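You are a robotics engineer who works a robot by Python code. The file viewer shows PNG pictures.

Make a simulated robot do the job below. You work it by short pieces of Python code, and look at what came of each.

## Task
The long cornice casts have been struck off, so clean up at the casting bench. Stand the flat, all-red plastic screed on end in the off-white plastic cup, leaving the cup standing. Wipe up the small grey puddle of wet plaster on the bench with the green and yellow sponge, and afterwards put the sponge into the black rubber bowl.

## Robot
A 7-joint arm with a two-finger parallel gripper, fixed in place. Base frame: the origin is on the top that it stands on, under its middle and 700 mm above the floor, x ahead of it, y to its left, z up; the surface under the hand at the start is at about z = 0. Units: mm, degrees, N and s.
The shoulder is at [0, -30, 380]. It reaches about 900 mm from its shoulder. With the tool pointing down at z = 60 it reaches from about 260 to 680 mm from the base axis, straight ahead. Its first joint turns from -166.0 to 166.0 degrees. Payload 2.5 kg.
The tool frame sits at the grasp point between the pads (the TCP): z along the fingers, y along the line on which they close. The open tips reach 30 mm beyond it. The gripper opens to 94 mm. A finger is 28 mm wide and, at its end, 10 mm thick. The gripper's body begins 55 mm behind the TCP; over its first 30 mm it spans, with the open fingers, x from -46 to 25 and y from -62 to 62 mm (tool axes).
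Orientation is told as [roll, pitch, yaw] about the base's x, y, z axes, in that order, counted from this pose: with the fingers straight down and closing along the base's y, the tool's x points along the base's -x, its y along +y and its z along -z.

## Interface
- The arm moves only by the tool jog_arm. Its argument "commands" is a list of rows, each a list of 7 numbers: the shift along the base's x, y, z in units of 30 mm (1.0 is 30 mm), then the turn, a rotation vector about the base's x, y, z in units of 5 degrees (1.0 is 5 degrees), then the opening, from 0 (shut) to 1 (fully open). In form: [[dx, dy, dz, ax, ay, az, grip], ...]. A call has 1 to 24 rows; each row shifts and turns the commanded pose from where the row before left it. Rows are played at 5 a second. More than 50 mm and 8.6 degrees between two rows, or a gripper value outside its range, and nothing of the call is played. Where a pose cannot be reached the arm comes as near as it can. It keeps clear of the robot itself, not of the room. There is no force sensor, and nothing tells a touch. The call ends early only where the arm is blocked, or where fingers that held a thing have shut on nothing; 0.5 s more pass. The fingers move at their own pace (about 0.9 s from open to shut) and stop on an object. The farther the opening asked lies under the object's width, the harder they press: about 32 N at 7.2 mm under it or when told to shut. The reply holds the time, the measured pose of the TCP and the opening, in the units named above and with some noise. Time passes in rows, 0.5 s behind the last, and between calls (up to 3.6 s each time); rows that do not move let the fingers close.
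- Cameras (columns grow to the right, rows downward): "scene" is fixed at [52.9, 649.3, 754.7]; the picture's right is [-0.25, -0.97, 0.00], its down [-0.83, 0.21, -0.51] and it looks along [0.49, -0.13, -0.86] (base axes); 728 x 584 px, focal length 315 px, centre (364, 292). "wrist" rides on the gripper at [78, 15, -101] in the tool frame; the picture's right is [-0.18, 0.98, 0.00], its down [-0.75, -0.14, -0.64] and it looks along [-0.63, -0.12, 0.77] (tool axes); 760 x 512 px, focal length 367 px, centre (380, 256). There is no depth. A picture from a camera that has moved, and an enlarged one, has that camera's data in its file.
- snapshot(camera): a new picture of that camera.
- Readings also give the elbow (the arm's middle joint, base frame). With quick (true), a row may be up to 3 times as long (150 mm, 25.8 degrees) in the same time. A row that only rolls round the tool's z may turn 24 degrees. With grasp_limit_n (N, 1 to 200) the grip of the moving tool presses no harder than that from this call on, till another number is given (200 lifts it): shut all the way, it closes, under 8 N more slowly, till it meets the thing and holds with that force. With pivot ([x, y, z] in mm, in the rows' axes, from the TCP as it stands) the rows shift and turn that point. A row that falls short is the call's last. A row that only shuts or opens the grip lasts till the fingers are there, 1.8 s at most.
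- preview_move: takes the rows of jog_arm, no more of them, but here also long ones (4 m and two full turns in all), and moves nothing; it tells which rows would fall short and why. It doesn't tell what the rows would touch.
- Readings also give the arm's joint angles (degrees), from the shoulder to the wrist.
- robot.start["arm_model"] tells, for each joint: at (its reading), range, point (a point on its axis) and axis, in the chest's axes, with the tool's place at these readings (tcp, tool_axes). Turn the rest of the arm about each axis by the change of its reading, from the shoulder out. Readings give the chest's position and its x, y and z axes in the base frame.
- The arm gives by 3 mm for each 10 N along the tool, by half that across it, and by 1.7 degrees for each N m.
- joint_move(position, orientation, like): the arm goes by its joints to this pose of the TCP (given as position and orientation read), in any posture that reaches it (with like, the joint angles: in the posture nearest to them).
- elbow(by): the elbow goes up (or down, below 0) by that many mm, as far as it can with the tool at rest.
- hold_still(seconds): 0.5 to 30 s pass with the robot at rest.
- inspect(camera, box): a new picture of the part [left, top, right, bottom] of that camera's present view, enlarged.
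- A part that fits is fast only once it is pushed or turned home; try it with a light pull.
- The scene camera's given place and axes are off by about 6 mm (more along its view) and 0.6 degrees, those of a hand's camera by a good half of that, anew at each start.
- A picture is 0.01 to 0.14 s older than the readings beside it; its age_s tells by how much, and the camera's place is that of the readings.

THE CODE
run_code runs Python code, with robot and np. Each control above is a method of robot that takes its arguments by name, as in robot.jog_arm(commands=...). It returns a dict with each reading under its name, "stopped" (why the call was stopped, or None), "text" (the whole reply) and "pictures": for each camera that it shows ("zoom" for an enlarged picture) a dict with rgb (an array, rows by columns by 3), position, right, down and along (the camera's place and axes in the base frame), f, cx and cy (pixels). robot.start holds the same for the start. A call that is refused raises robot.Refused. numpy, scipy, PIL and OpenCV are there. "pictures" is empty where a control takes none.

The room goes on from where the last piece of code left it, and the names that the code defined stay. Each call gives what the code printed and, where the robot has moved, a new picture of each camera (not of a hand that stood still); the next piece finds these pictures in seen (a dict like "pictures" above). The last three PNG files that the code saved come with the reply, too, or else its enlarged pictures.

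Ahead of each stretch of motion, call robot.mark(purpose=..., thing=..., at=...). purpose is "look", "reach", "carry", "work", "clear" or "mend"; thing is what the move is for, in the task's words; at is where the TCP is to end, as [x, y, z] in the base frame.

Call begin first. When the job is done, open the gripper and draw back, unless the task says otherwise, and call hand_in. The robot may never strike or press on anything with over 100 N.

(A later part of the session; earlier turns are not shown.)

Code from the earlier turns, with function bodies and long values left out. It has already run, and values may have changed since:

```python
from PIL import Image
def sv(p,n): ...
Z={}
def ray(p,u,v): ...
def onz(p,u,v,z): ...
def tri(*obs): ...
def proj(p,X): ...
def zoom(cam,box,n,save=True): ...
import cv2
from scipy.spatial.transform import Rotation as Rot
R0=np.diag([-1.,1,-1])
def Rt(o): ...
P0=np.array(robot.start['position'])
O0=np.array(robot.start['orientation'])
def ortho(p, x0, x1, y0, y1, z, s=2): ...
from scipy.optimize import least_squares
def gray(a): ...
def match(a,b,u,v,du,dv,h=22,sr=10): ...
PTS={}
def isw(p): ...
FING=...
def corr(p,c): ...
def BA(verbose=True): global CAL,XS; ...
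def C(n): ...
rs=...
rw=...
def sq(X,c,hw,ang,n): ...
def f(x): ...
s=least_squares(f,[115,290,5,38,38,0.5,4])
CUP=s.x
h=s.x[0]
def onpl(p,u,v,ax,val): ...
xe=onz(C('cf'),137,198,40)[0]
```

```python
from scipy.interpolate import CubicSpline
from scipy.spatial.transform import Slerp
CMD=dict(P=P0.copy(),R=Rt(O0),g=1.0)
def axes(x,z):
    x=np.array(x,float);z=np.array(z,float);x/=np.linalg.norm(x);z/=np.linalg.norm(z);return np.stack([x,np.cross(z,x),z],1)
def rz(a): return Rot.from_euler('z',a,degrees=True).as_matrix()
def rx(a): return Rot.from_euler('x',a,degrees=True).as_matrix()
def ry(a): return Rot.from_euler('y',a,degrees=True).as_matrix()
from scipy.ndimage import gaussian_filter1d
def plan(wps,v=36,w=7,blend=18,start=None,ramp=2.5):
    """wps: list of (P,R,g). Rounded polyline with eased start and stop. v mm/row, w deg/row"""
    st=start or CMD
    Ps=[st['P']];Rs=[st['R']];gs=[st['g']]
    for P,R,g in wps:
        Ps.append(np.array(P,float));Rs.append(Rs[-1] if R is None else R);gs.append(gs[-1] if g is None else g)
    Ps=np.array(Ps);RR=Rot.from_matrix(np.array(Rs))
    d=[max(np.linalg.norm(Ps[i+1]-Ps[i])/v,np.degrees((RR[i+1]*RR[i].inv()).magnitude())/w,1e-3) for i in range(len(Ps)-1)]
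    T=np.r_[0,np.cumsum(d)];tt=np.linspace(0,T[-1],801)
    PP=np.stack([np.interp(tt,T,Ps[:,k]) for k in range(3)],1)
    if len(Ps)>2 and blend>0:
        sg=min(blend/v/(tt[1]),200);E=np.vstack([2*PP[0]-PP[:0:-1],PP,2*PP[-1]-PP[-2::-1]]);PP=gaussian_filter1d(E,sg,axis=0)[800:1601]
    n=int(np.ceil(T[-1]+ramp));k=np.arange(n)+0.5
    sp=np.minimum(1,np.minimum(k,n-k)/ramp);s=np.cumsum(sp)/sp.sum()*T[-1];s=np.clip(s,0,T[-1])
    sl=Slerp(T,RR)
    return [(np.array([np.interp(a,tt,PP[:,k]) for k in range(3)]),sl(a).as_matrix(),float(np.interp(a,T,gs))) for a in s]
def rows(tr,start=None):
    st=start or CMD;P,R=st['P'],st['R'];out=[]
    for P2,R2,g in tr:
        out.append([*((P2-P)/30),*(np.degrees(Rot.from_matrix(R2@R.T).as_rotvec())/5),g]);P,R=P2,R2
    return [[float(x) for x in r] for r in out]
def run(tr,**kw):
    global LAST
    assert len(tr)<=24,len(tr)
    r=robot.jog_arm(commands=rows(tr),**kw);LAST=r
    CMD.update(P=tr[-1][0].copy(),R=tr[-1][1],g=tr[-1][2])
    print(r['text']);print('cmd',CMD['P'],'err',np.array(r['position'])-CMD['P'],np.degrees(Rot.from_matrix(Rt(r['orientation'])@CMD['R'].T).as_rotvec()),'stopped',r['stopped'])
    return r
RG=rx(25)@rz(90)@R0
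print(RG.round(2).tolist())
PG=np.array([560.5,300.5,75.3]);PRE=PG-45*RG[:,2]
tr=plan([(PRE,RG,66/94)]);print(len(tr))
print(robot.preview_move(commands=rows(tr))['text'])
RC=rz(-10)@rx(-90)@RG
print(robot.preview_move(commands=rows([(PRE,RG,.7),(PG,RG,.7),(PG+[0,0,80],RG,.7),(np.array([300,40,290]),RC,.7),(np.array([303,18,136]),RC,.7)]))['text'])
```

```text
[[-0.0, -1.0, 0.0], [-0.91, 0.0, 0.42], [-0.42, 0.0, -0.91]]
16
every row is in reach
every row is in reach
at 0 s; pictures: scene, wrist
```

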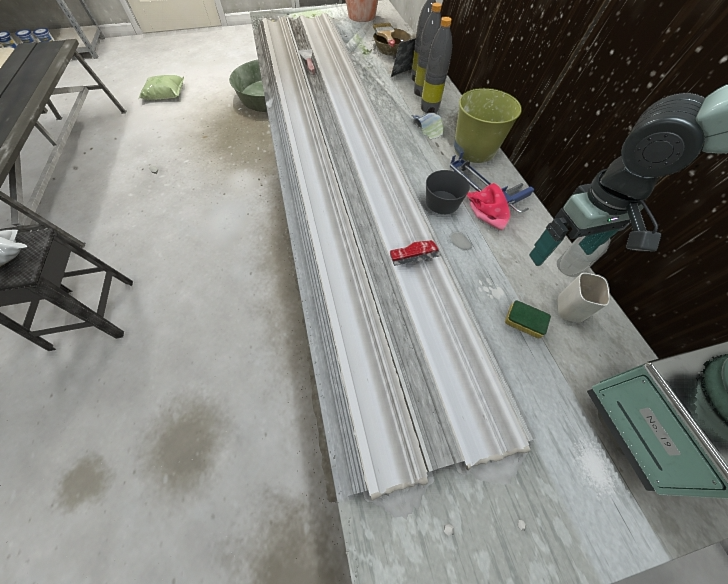

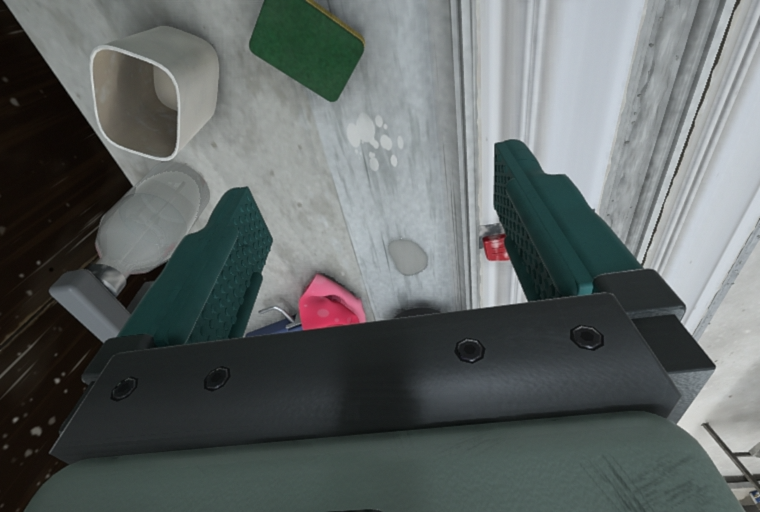

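```python
robot.mark(purpose='reach',thing='red plastic screed',at=PG.tolist())
r=run(tr)
P1,O1,op1=np.array(r['position']),np.array(r['orientation']),r['opening']
zoom('scene',[385,190,485,276],'s2');zoom('wrist',[200,90,560,332],'w2');zoom('scene',[540,175,690,330],'sb')
```

```text
t: 3.7
position: [560.6, 282.9, 115.0]
orientation: [0.2, -24.9, 90.0]
opening: 66.1
joint angles: [-3.5, 70.3, 35.6, 69.7, -15.2, 38.1, -63.5]
elbow: [350.2, 14.8, 477.2]
joints allow a turn about the tool's z of: [280.0, -130.0]
chest position: [0.9, 0.1, 378.5]
chest axes: [[1.0, 0.0, 0.0], [0.0, 1.0, 0.0], [0.0, 0.0, 1.0]]
cmd [560.5 281.5 116.1] err [ 0.1  1.4 -1.1] [-0.1  0.2  0.1] stopped None
at 4 s; pictures: scene, wrist, s2.png, w2.png, sb.png
```

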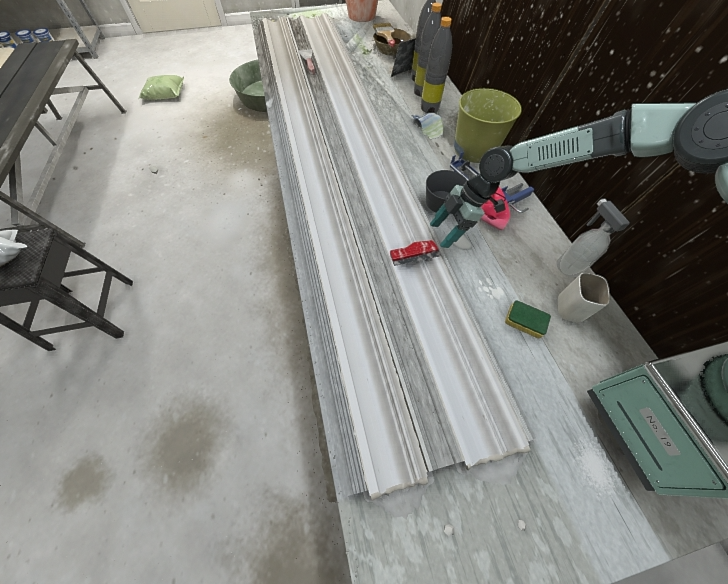

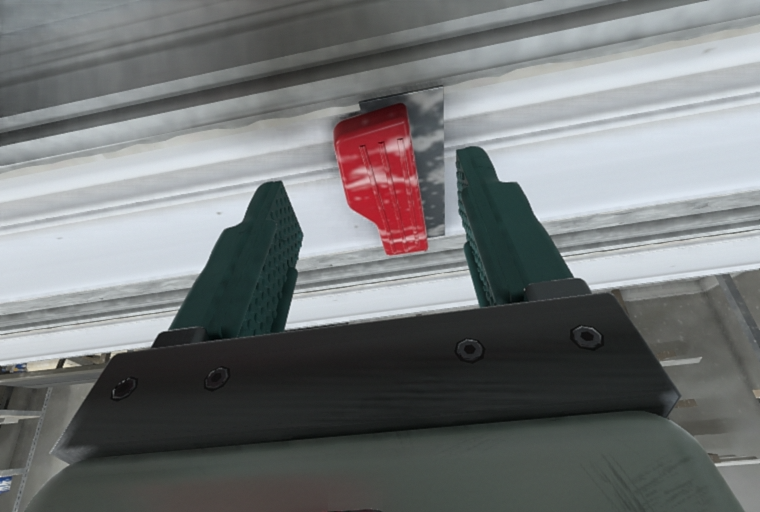

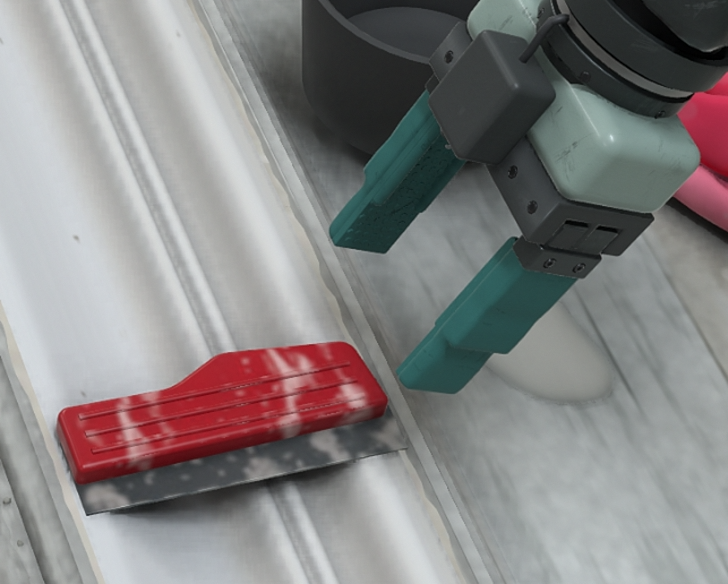

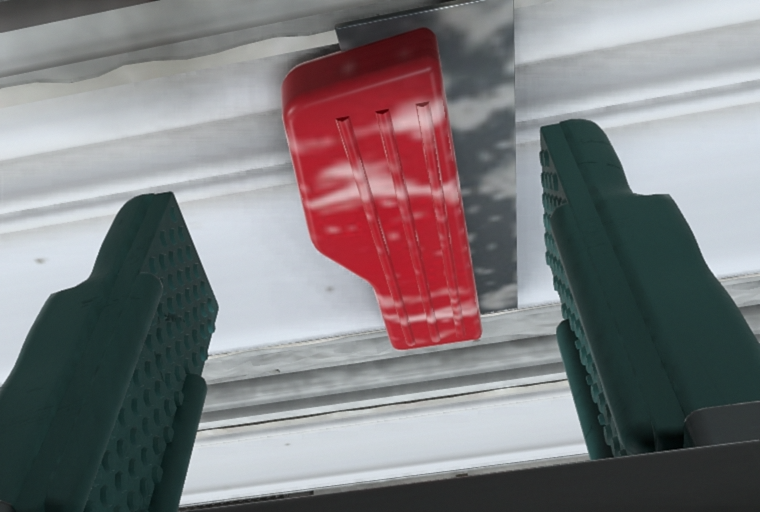

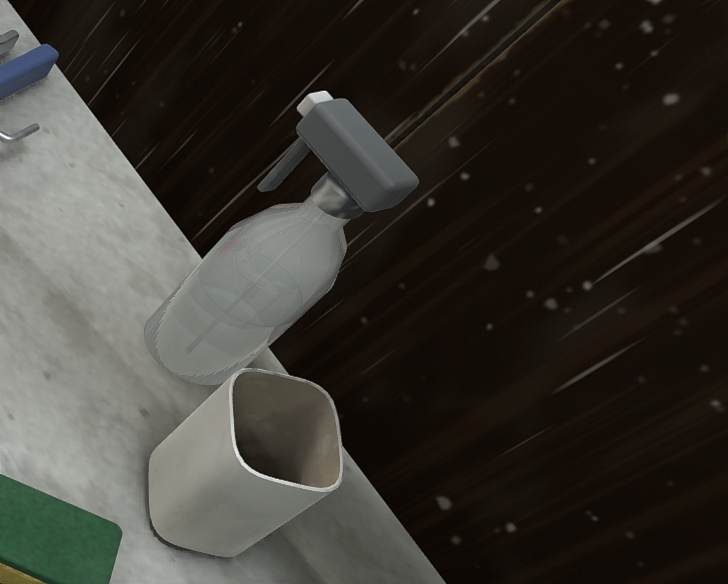

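```python
zoom('wrist',[320,70,470,171],'w3');zoom('wrist',[370,200,470,267],'w4');zoom('scene',[420,208,470,252],'s3')
r=robot.snapshot(camera='wrist');print(r['text']);print({k:v for k,v in Z['w3'].items() if k!='rgb'},Z['w2']['position'])
for n,X in [('bl_r',XS['bl_r']),('bl_l',XS['bl_l']),('b3',[562.5,290,40.5]),('r',[563.9,303.9,53.6])]:print(n,proj(C('w3'),X),proj(C('w4'),X))
```

```text
taken
{'position': array([545.6, 168.2, 174.1]), 'right': array([-1. ,  0.2,  0.1]), 'down': array([0.1, 0.4, 0.9]), 'along': array([ 0.1,  0.9, -0.4]), 'f': 1858.7, 'cx': 304.0, 'cy': 942.5, 'age_s': 0.042} [545.6 168.2 174.1]
bl_r [611.5 102.2] [ 537.3 -833.5]
bl_l [624.2 840. ] [556.4 273.2]
b3 [180.8 182.4] [-108.9 -713.2]
r [206.8 403. ] [ -69.8 -382.3]
at 4 s; pictures: w3.png, w4.png, s3.png
```

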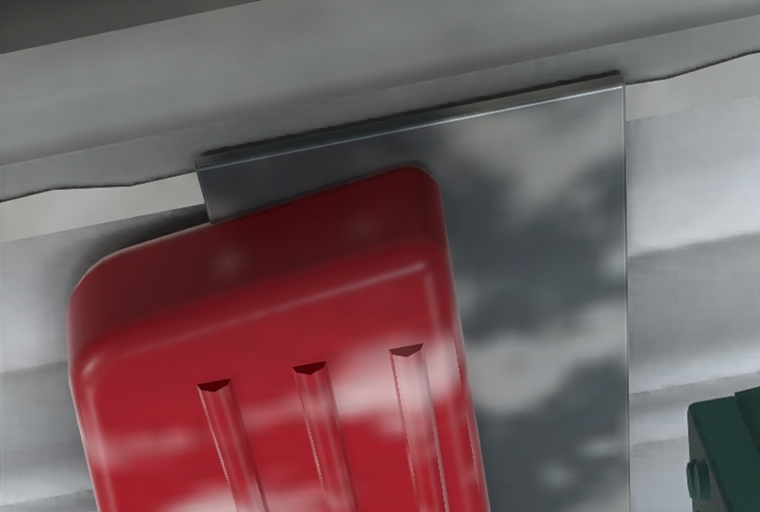

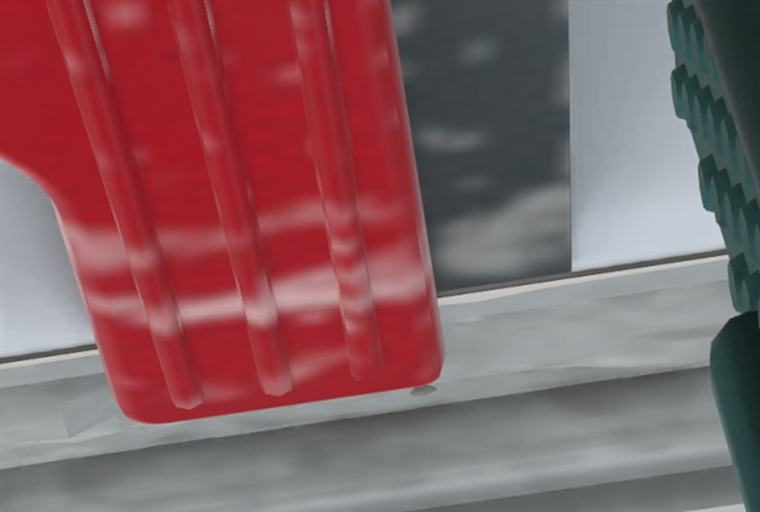

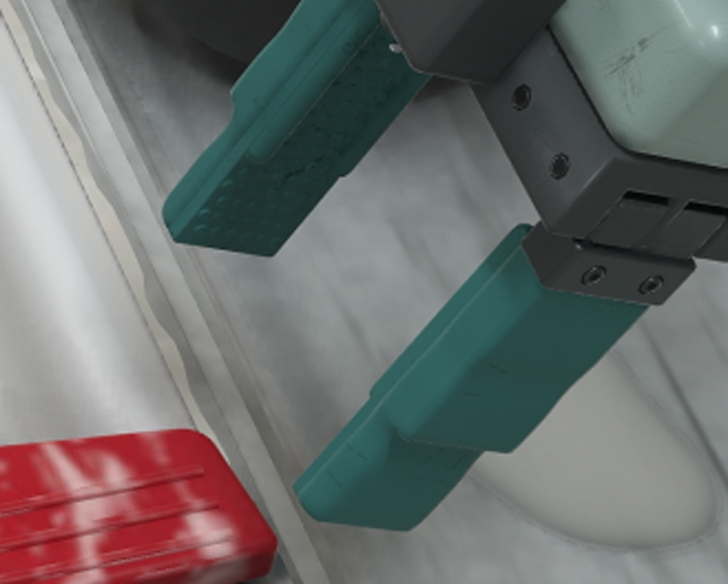

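```python
PTS['bl_r']['obs'].append((Z['w3'],624,85,.8));PTS['bl_l']['obs'].append((Z['w4'],572,271,.8))
PTS['b3']=dict(obs=[(Z['f'],274,302,.4),(Z['w3'],196,169,.8)],z=None)
PTS['r1']=dict(obs=[(Z['j'],581,187,.3),(Z['f'],340,329,.5),(Z['w3'],215,391,.8)],z=None)
PTS['r3']=dict(obs=[(Z['j'],607,248,.3),(Z['f'],340,275,.5),(Z['w3'],407,356,.8)],z=None)
PTS['r1l']=dict(obs=[(Z['j'],97,283,.3),(Z['w4'],189,408,.8)],z=None)
FING+=[(Z['w2'],172,191,P1,O1,op1,1,-1,1),(Z['w2'],219,307,P1,O1,op1,-1,-1,1),(Z['w3'],689,404,P1,O1,op1,1,1,1),(Z['s3'],273,257,P1,O1,op1,1,-1,.3),(Z['s3'],173,242,P1,O1,op1,-1,-1,.3)]
s=BA()
zb=XS['bl_r'][2]
print('handle base front',onz(C('j'),100,405,zb),onz(C('j'),640,283,zb))
print('handle sides',[onz(C('w3'),u,v,z) for u,v,z in[(447,255,50),(489,508,50),(69,370,50),(94,508,50),(210,224,zb),(405,168,zb)]])
print('bottle head',tri((C('sb'),415,180),(C('bw'),123,367)),tri((C('sb'),388,193),(C('bw'),165,328)),tri((C('sb'),340,195),(C('bw'),262,340)),tri((C('sb'),190,350),(C('bw'),447,103)))
print([onz(C('sb'),u,v,0) for u,v in [(145,335),(160,367),(210,385)]])
```

```text
cal [ 4.18 -2.06 -1.37  0.06  0.55 -0.47  2.85  1.38  2.29  0.01  0.2  -0.22
  0.08  0.8  -0.38] 
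sd [2.37 2.06 1.73 0.12 0.14 0.12 0.34 0.6  1.12 0.09 0.1  0.12 0.18 0.33
 0.69] cost 29.19083164364115 129 max 3.7199978283899617
m0 [435.7 195.2   0.2] [0.7 0.6 0.5]
m1 [435.9 169.8   0.2] [0.7 0.7 0.5]
m2 [410.6 189.5   0.3] [0.7 0.6 0.5]
m3 [384.4 185.9   0.3] [0.7 0.6 0.5]
m4 [476.   60.3   0.3] [0.9 1.  0.5]
m5 [425.3  41.1   0.3] [0.9 1.  0.5]
m6 [398.2  86.2   0.3] [0.8 0.9 0.5]
m7 [377.3 -14.1   0.3] [0.9 1.2 0.5]
m8 [559.2 180.9   0.3] [0.9 0.8 0.5]
m9 [622.3 201.3   0.3] [1.  0.8 0.5]
m10 [609.6  86.8   0.3] [1.1 1.  0.5]
m11 [392.9 152.4   0.3] [0.7 0.7 0.5]
bl_r [523.8 289.5  40.4] [0.4 0.5 0.8]
bl_l [523.2 430.5  40. ] [0.5 0.6 0.8]
b3 [561.8 289.6  40.3] [0.4 0.8 1.1]
r1 [563.7 303.8  53. ] [0.4 0.6 0.9]
r3 [545.6 303.8  52.9] [0.4 0.6 0.8]
r1l [563.5 423.1  53.1] [0.6 0.9 0.9]
handle base front [538.7 428.7  40.4] [542.7 293.9  40.4]
handle sides [array([540.8, 295.4,  50. ]), array([539.7, 331.6,  50. ]), array([576.9, 301. ,  50. ]), array([579.9, 320.8,  50. ]), array([561.8, 296. ,  40.4]), array([543.4, 293.8,  40.4])]
bottle head (array([ 408.8, -109.7,  196.5]), [0.2, 0.2]) (array([ 462. , -206.8,  102. ]), [0.9, 0.9]) (array([417.7, -71.2, 181.7]), [0.9, 0.9]) (array([410. , -63.1,  19. ]), [1.4, 1.4])
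[array([442.1, -54.7,  -0. ]), array([412. , -49.4,   0. ]), array([387.9, -77.9,   0. ])]
at 4 s; pictures: none, as the robot has not moved
```

```python
def grid(im,x0,x1,y0,y1,s,step=10):
    im=im.copy()
    for x in range(int(np.ceil(x0/step))*step,x1+1,step):
        v=int((x1-x)*s);cv2.putText(im,str(x),(0,v),0,.4,(0,0,255),1)
        for y in range(int(np.ceil(y0/step))*step,y1+1,step): cv2.circle(im,(int((y1-y)*s),v),1,(0,255,0),-1)
    for y in range(int(np.ceil(y0/step))*step,y1+1,step): cv2.putText(im,str(y),(int((y1-y)*s)-10,12),0,.4,(0,0,255),1)
    return im
B=(510,600,280,440)
Image.fromarray(np.vstack([grid(ortho(C(n),*B,51,6),*B,6) for n in('j','w2')])).save('o.png')
```

```text
at 4 s; pictures: o.png
```

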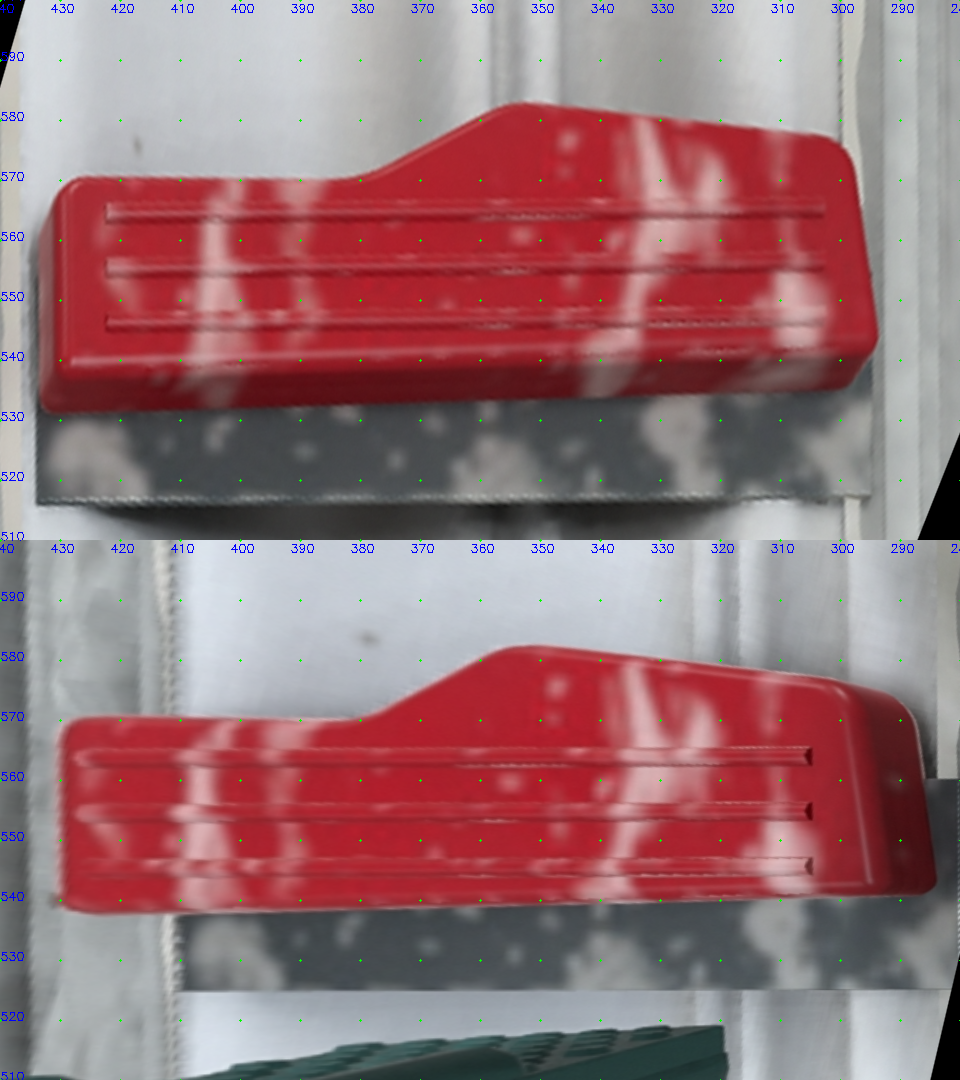

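```python
RG=rz(-2.6)@rx(10)@rz(90)@R0
PG=np.array([559.3,307.0,74.6])
robot.mark(purpose='reach',thing='red plastic screed',at=PG.tolist())
tr=plan([(PG,RG,54/94)],v=14,w=4.5,ramp=2);print(len(tr))
r=run(tr)
P2,O2,op2=np.array(r['position']),np.array(r['orientation']),r['opening']
zoom('scene',[405,222,465,270],'s4');zoom('wrist',[250,110,510,285],'w5')
for sx in(1,-1):
  for sy in (1,-1): print(P2+Rt(O2)@[14*sx,sy*op2/2,30])
print(proj(C('w5'),XS['bl_r']),proj(C('w5'),XS['b3']),proj(C('w5'),XS['r1']))
```

```text
6
t: 5.3
position: [559.2, 306.7, 73.7]
orientation: [0.0, -9.9, 87.4]
opening: 53.9
joint angles: [-17.8, 74.7, 23.6, 57.1, -19.2, 46.5, -51.0]
elbow: [337.7, 94.8, 443.7]
joints allow a turn about the tool's z of: [260.0, -140.0]
chest position: [0.9, 0.1, 378.5]
chest axes: [[1.0, 0.0, 0.0], [0.0, 1.0, 0.0], [0.0, 0.0, 1.0]]
cmd [559.3 307.   74.6] err [-0.1 -0.3 -0.9] [-0.1  0.   0. ] stopped None
[531.9 299.3  41.7]
[585.7 296.9  41.7]
[533.1 326.9  46.6]
[587.  324.4  46.6]
[602.9  49.2] [302.  114.9] [316.2 266. ]
at 5 s; pictures: scene, wrist, s4.png, w5.png
```

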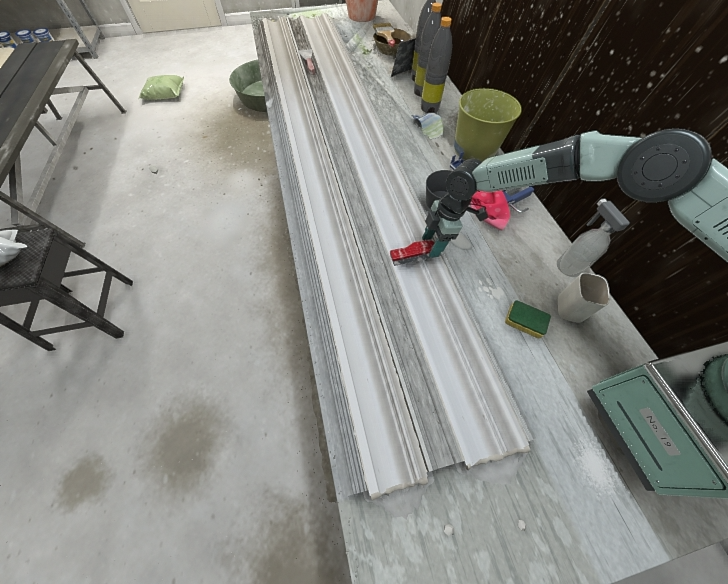

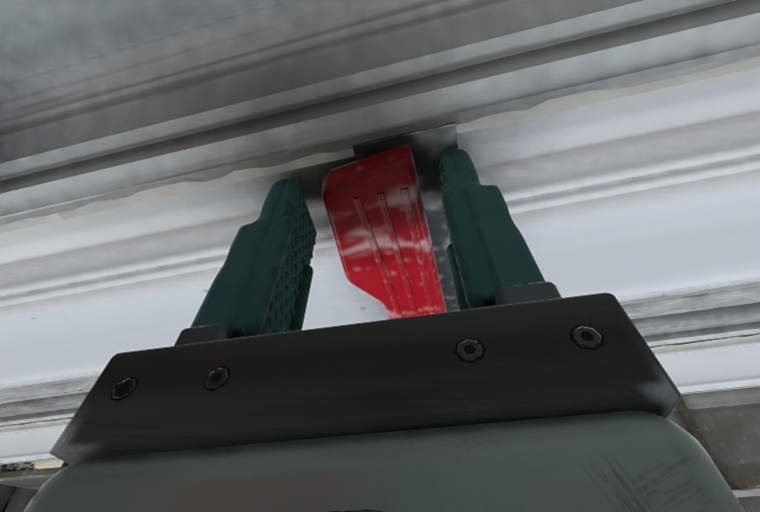

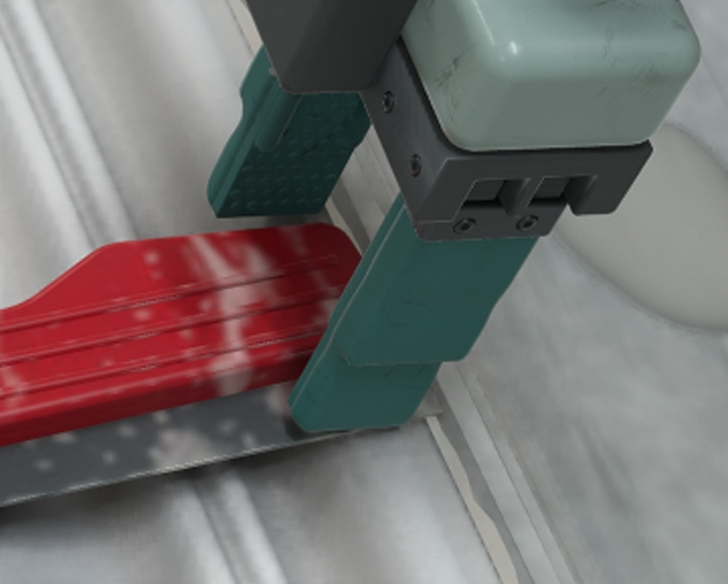

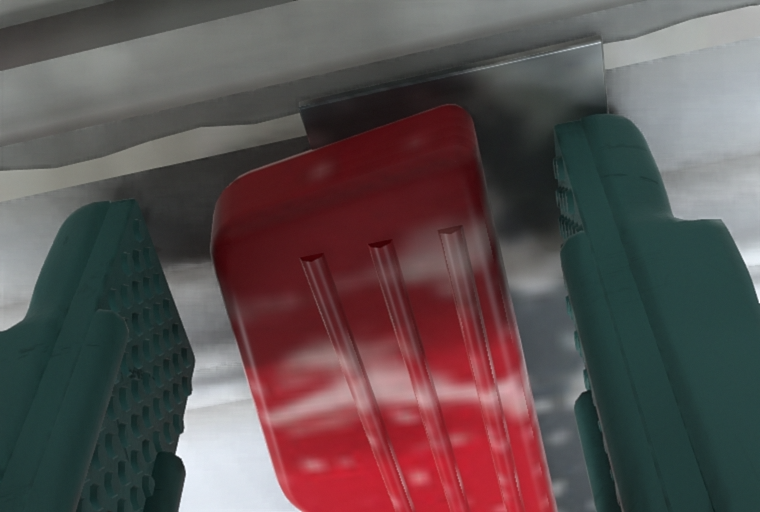

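```python
r=run([(CMD['P'],CMD['R'],0.0)])
zoom('scene',[385,215,465,279],'s5');zoom('wrist',[230,110,550,326],'w6');
```

```text
t: 6.2
position: [559.4, 306.1, 73.6]
orientation: [-0.1, -9.8, 87.4]
opening: 39.0
joint angles: [-18.0, 74.7, 23.6, 57.0, -19.2, 46.5, -50.9]
elbow: [340.3, 92.9, 444.2]
joints allow a turn about the tool's z of: [260.0, -140.0]
chest position: [0.9, 0.1, 378.5]
chest axes: [[1.0, 0.0, 0.0], [0.0, 1.0, 0.0], [0.0, 0.0, 1.0]]
cmd [559.3 307.   74.6] err [ 0.1 -0.9 -1. ] [-0.2 -0.1 -0. ] stopped None
at 6 s; pictures: scene, wrist, s5.png, w6.png
```

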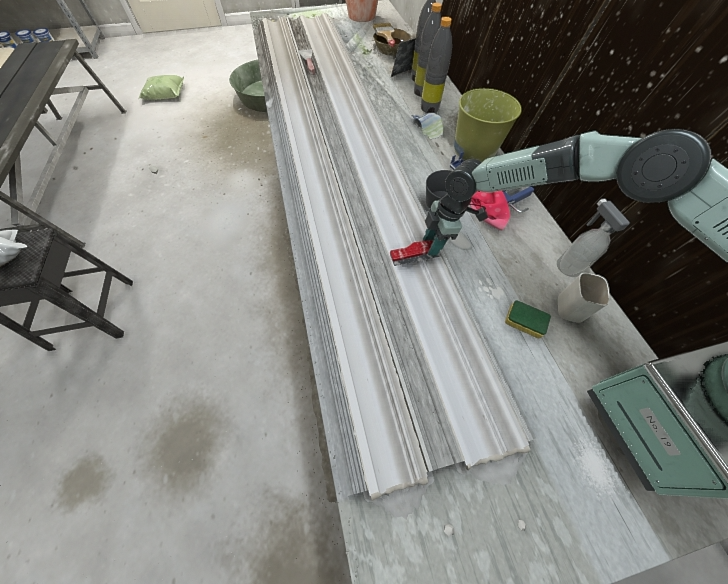

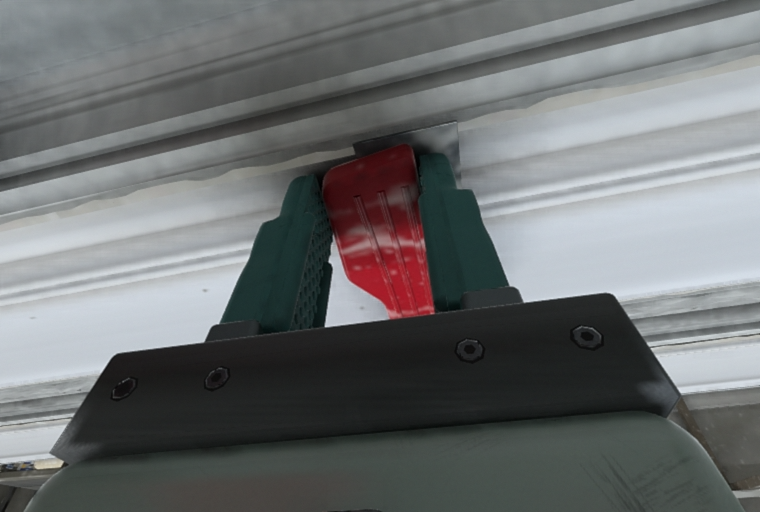

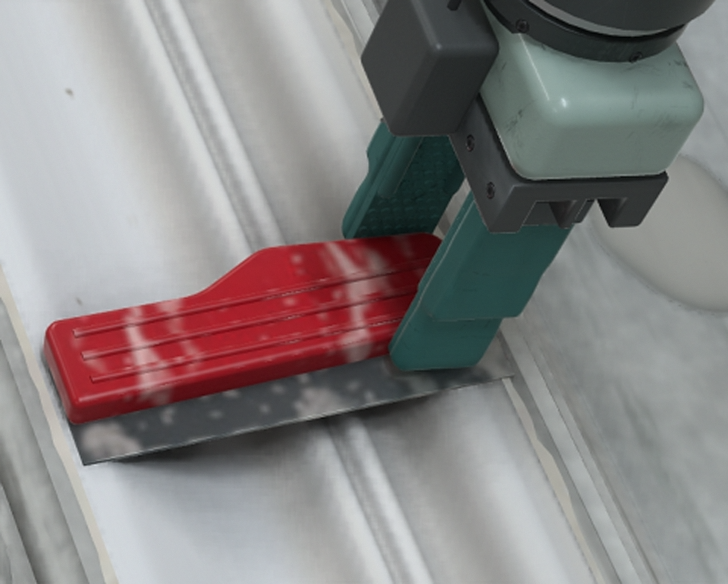

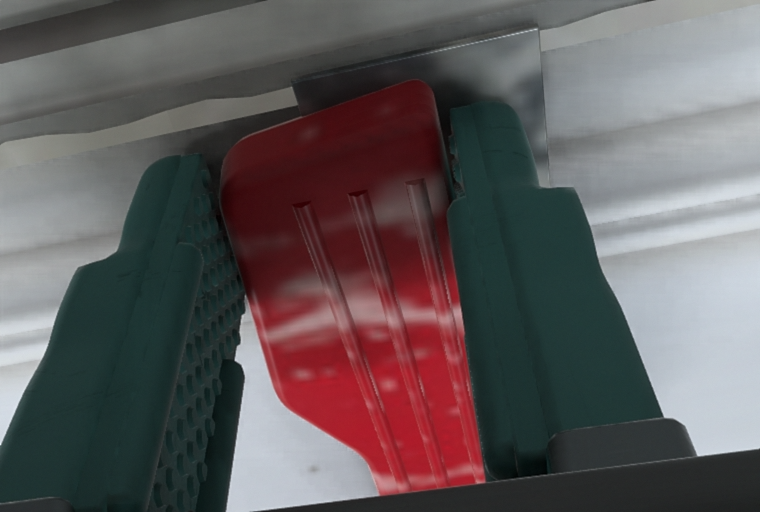

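```python
P3,O3=np.array(r['position']),np.array(r['orientation'])
robot.mark(purpose='carry',thing='red plastic screed',at=[305,5,130])
tr=plan([(PG+[0,0,32],RG,0)],v=14,ramp=2)
r=run(tr)
zoom('scene',[385,205,475,277],'s6');zoom('wrist',[230,110,550,326],'w7');
```

```text
t: 7.6
position: [560.0, 307.2, 106.5]
orientation: [-0.1, -9.8, 87.4]
opening: 39.0
joint angles: [-17.6, 71.1, 24.0, 58.7, -18.7, 48.6, -50.6]
elbow: [338.6, 93.8, 465.3]
joints allow a turn about the tool's z of: [260.0, -140.0]
chest position: [0.9, 0.1, 378.5]
chest axes: [[1.0, 0.0, 0.0], [0.0, 1.0, 0.0], [0.0, 0.0, 1.0]]
cmd [559.3 307.  106.6] err [ 0.7  0.2 -0.1] [-0.2 -0.1 -0. ] stopped None
at 8 s; pictures: scene, wrist, s6.png, w7.png
```

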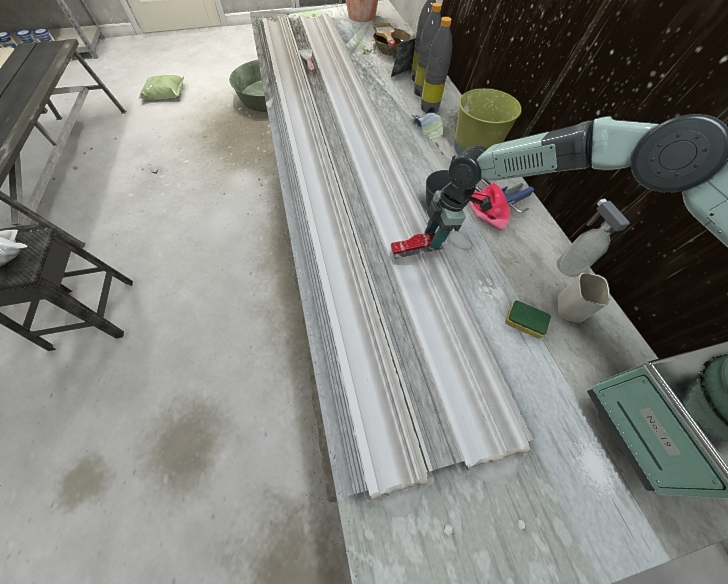

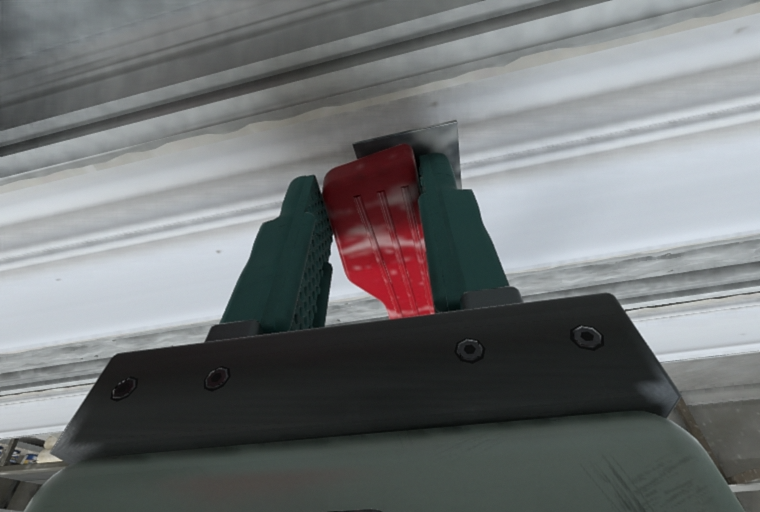

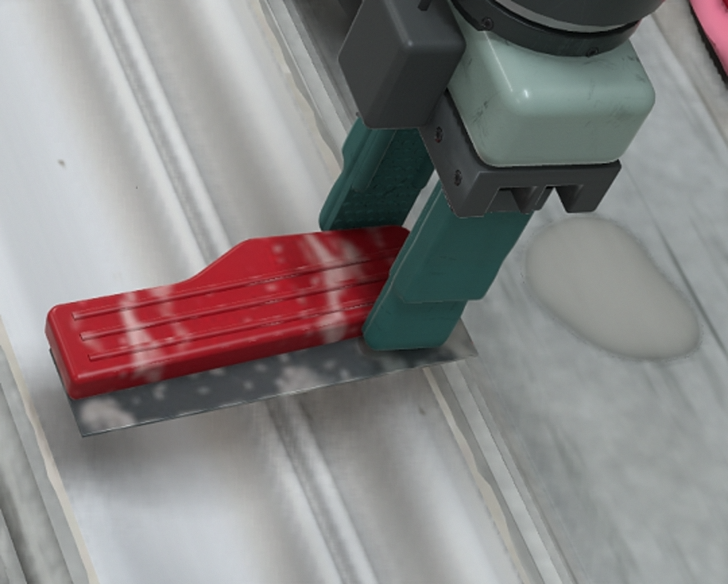

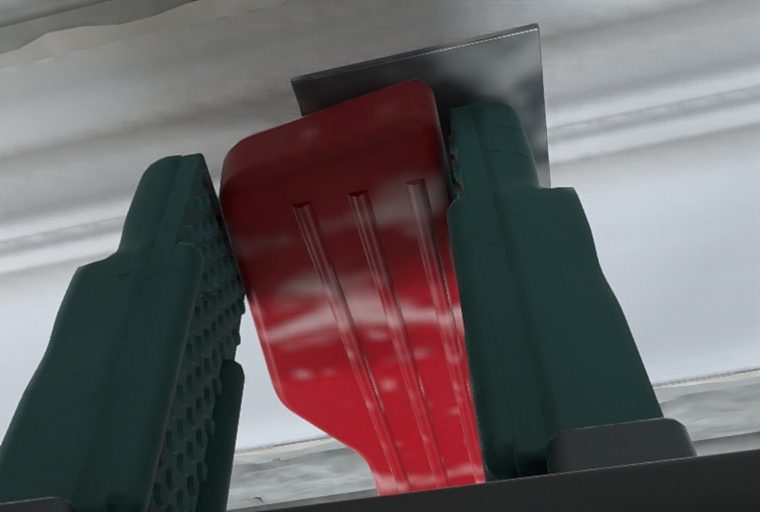

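```python
def intool(X): return Rt(O3).T@(np.array(X,float)-P3)
Bt=intool([554,430.5,39.8])
Q=rz(-30.6)@rx(-80);RC=Q@RG
nC=np.array([np.cos(np.radians(59.4)),np.sin(np.radians(59.4)),0]);cC=np.array([300,-5.8,0])
PC=cC-3*nC+[0,0,4]-RC@Bt;PA=PC+[0,0,128];print(PC,PA)
Rm=Slerp([0,1],Rot.from_matrix([RG,RC]))(0.5).as_matrix()
tr=plan([([465,190,245],Rm,0),(PA,RC,0)],v=30,w=6,blend=50,ramp=3.5);print(len(tr))
for P,R,g in tr: print(P,P+R@Bt)
pv=robot.preview_move(commands=rows(tr+[(PC,RC,0)]))['text'];print(pv)
if 'every row' in pv:
    robot.mark(purpose='carry',thing='red plastic screed',at=PC.tolist())
    r=run(tr)
    zoom('scene',[540,190,700,330],'s7');zoom('wrist',[200,110,560,352],'w8');
```

```text
[308.9  -1.5 132.4] [308.9  -1.5 260.4]
19
[557.4 304.7 109.4] [552.4 428.8  74.3]
[551.8 297.7 117.6] [547.9 420.3  77.6]
[542.4 286.  131.4] [540.4 405.7  83.3]
[529.3 269.7 150.6] [529.5 384.4  91.4]
[516.1 253.4 169.8] [518.1 361.9 100. ]
[502.8 237.  188.7] [506.2 338.3 108.8]
[489.3 220.1 206.5] [493.4 313.3 117.4]
[475.  202.5 222.2] [479.4 286.7 124.5]
[459.6 183.5 234.3] [463.9 258.1 129.1]
[443.  163.1 242.5] [446.7 228.8 131.5]
[425.4 141.4 247.4] [428.2 197.8 131.3]
[407.1 119.  250.3] [408.7 165.7 130.1]
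[388.6  96.3 252.5] [388.6 133.1 128.8]
[370.   73.5 254.4] [368.1 100.2 128.2]
[351.4  50.6 256.2] [347.2  67.2 128.3]
[332.8  27.8 258.1] [326.1  34.1 129.4]
[319.5  11.5 259.4] [310.8  10.5 130.6]
[311.6   1.7 260.2] [301.6  -3.7 131.6]
[308.9  -1.5 260.4] [298.5  -8.4 132. ]
every row is in reach
t: 11.9
position: [308.9, -0.7, 260.6]
orientation: [-7.1, 69.8, 52.4]
opening: 39.0
joint angles: [-28.6, 45.2, -3.7, 111.1, -30.5, 88.8, -12.4]
elbow: [254.1, 103.3, 609.5]
joints allow a turn about the tool's z of: [270.0, -190.0]
chest position: [0.9, 0.1, 378.5]
chest axes: [[1.0, 0.0, 0.0], [0.0, 1.0, 0.0], [0.0, 0.0, 1.0]]
cmd [308.9  -1.5 260.4] err [-0.   0.8  0.2] [0.1 0.1 0.1] stopped None
at 12 s; pictures: scene, wrist, s7.png, w8.png
```

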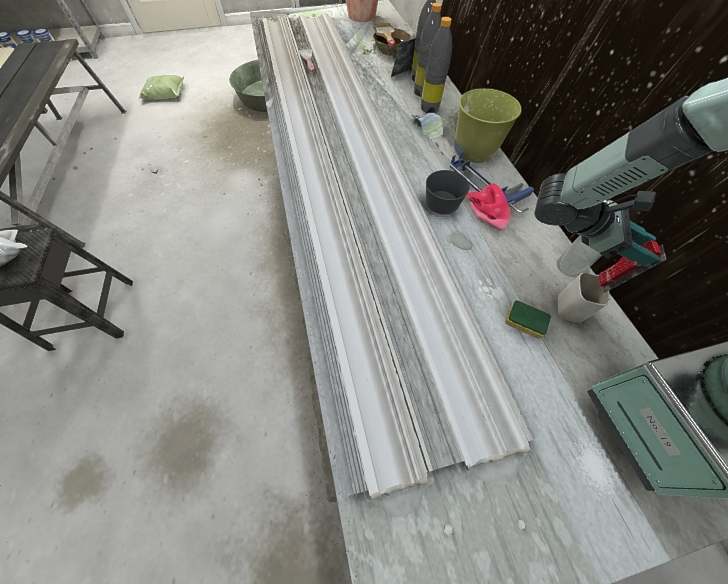

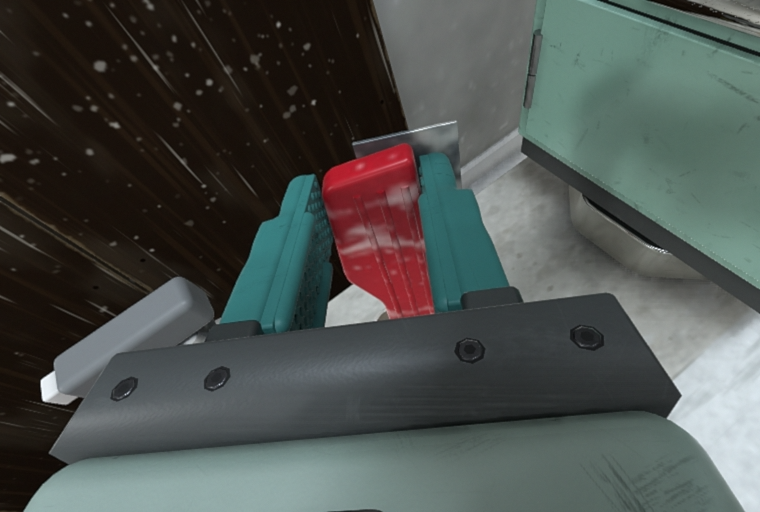

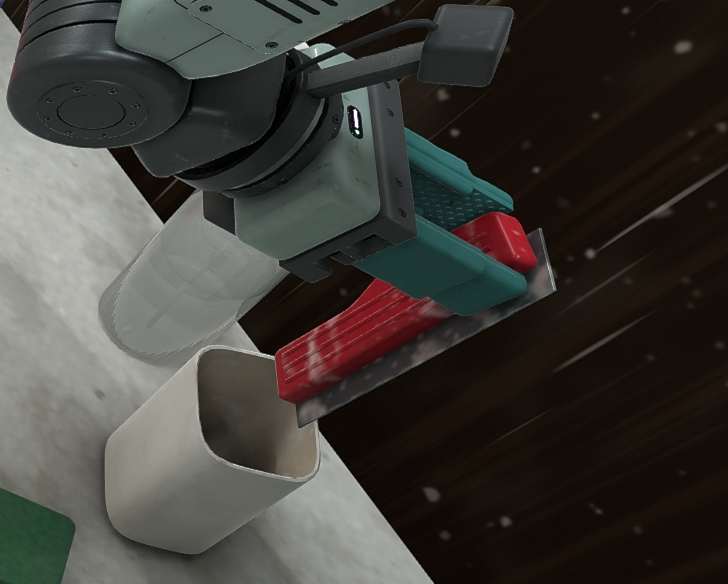

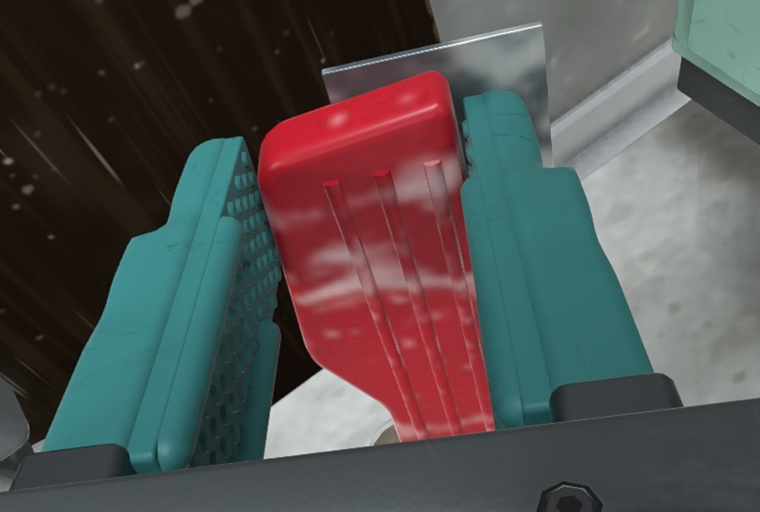

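```python
P4,O4=np.array(r['position']),np.array(r['orientation'])
def cur(X,P=None,O=None): return (P4 if P is None else P)+Rt(O4 if O is None else O)@intool(X)
print(proj(C('s7'),cur(XS['bl_l'])),proj(C('s7'),cur(XS['bl_r'])),proj(C('s7'),cur(XS['b3'])))
def f(x):
    X=np.array([onz(C('cs'),u,v,x[0]) for u,v in rs]+[onz(C('cw'),u,v,x[0]) for u,v in rw])
    return sq(X,x[1:3],x[3:5],x[5],x[6])
CUP=least_squares(f,CUP).x;print(CUP)
print('rim in w8',sq(np.array([onz(C('w8'),u,v,CUP[0]) for u,v in[(372,442),(380,431),(391,425)]]),CUP[1:3],CUP[3:5],CUP[5],CUP[6]))
fl=[(341,175),(341,210),(344,245),(352,278),(366,298),(385,312),(420,325)]
def f(x): return sq(np.array([onz(C('cw'),u,v,x[0]) for u,v in fl]),CUP[1:3],CUP[3:5]-x[1],CUP[5],CUP[6])
s=least_squares(f,[4,4]);print(s.x,s.fun)
def f(x): return sq(np.array([onz(C('cw'),u,v,x[0]) for u,v in fl]),CUP[1:3],CUP[3:5]*x[1]/100,CUP[5],CUP[6])
s=least_squares(f,[4,90]);print(s.x,s.fun)
for z in (0,3,6,10): print(z,sq(np.array([onz(C('cw'),u,v,z) for u,v in fl]),CUP[1:3],CUP[3:5],CUP[5],CUP[6]),sq(np.array([onz(C('cw'),u,v,z) for u,v in [(420,48),(500,80),(545,110),(563,170),(558,260)]]),CUP[1:3],CUP[3:5],CUP[5],CUP[6]))
W4=seen['wrist']
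print('head',tri((C('sb'),388,188),(C('bw'),163,330),(C(W4),188,296)),tri((C('sb'),415,180),(C('bw'),123,367),(C(W4),178,278)),tri((C('sb'),315,97),(C(W4),45,382)))
for x in(-46,25):
  for z in (-55,-85): print(PC+RC@[x,-62,z])
```

```text
[294.8 433.4] [551.1 294.4] [535.9 233. ]
[104.7 300.4  -6.5  33.2  43.2   1.    4. ]
rim in w8 [-4.2 -3.7 -4. ]
[4.8 2. ] [-0.1  0.3  0.2  0.6  0.2 -0.3 -1.1]
[14.7 80.9] [-0.3  0.  -0.2  0.1  0.1  0.2 -0. ]
0 [ 0.   0.4  0.6  1.1  0.8  0.3 -0.8] [-1.5 -1.9 -1.6 -2.1 -2.3]
3 [-1.5 -1.1 -1.1 -0.6 -0.8 -1.3 -2.1] [-0.8 -1.1 -0.5 -1.  -1.2]
6 [-3.1 -2.7 -2.7 -2.3 -2.5 -2.8 -3.5] [-0.  -0.2  0.6  0.1 -0.2]
10 [-5.1 -4.8 -4.9 -4.5 -4.6 -4.7 -5.2] [1.  1.  2.1 1.6 1.1]
head (array([401.6, -87.2, 194.8]), [5.5, 4.1, 1.4]) (array([390.8, -75.6, 221.2]), [2.0, 0.8, 1.4]) (array([490.3, -94.9, 194.1]), [0.7, 0.7])
[397.7  23.7 110.8]
[411.8  48.1 121.1]
[382.6   4.5 177.5]
[396.7  28.8 187.7]
at 12 s; pictures: none, as the robot has not moved
```

```python
from scipy.ndimage import map_coordinates,gaussian_filter
g=gaussian_filter(gray(Z['cw']['rgb']),1.0)
fl2=np.array(fl,float);t=np.r_[0,np.cumsum(np.linalg.norm(np.diff(fl2,axis=0),axis=1))];cs=CubicSpline(t,fl2);E=[]
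for a in np.arange(0,t[-1]-3,4):
    p=cs(a);d=cs(a,1);n=np.array([d[1],-d[0]])/np.linalg.norm(d);k=np.arange(-7,7,.1)
    pr=map_coordinates(g,[p[1]+k*n[1],p[0]+k*n[0]],order=3);i=np.argmax(np.gradient(pr));E.append(p+k[i]*n+0.5)
for z in (2,4,6,8,10,12,15,18):
    X=np.array([onz(C('cw'),u,v,z) for u,v in E])
    s1=least_squares(lambda x:sq(X,CUP[1:3],CUP[3:5]*x[0],CUP[5],CUP[6]),[.9]);s2=least_squares(lambda x:sq(X,CUP[1:3],CUP[3:5]-x[0],CUP[5],CUP[6]),[2])
    print(z,round(s1.x[0],3),round(s1.fun.std(),3),round(s2.x[0],2),round(s2.fun.std(),3))
im=Z['cw']['rgb'][90:510,110:450].astype(float);im=np.clip((im-55)*3,0,255).astype(np.uint8)
Image.fromarray(im).resize((680,840),Image.BICUBIC).save('o.png')
```

```text
2 0.977 0.151 0.8 0.224
4 0.95 0.114 1.79 0.283
6 0.922 0.099 2.78 0.35
8 0.895 0.117 3.77 0.422
10 0.868 0.158 4.76 0.497
12 0.84 0.211 5.74 0.574
15 0.799 0.3 7.2 0.691
18 0.759 0.395 8.66 0.81
at 12 s; pictures: o.png
```

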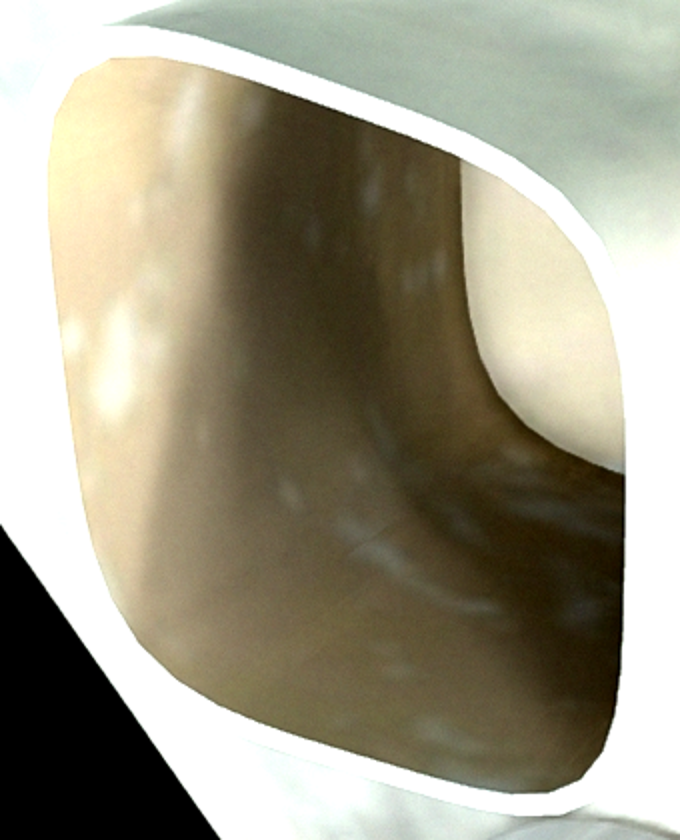

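```python
PC2=PC+[0,-1,2.0]
robot.mark(purpose='carry',thing='red plastic screed',at=PC2.tolist())
tr=plan([(PC2,RC,0)],v=22,ramp=4);print(len(tr))
r=run(tr)
P5,O5=np.array(r['position']),np.array(r['orientation'])
zoom('scene',[535,245,640,329],'s8');zoom('wrist',[200,110,560,352],'w9');
print(cur(XS['bl_l'],P5,O5))
```

```text
10
t: 14.3
position: [309.4, -1.7, 133.9]
orientation: [-7.1, 69.8, 52.4]
opening: 39.0
joint angles: [-28.2, 63.0, -3.2, 104.4, -30.3, 79.2, -6.8]
elbow: [304.7, 130.1, 510.3]
joints allow a turn about the tool's z of: [250.0, -200.0]
chest position: [0.9, 0.1, 378.5]
chest axes: [[1.0, 0.0, 0.0], [0.0, 1.0, 0.0], [0.0, 0.0, 1.0]]
cmd [308.9  -2.5 134.4] err [ 0.5  0.8 -0.5] [0.1 0.1 0.1] stopped None
[272.4   7.5   5.6]
at 14 s; pictures: scene, wrist, s8.png, w9.png
```

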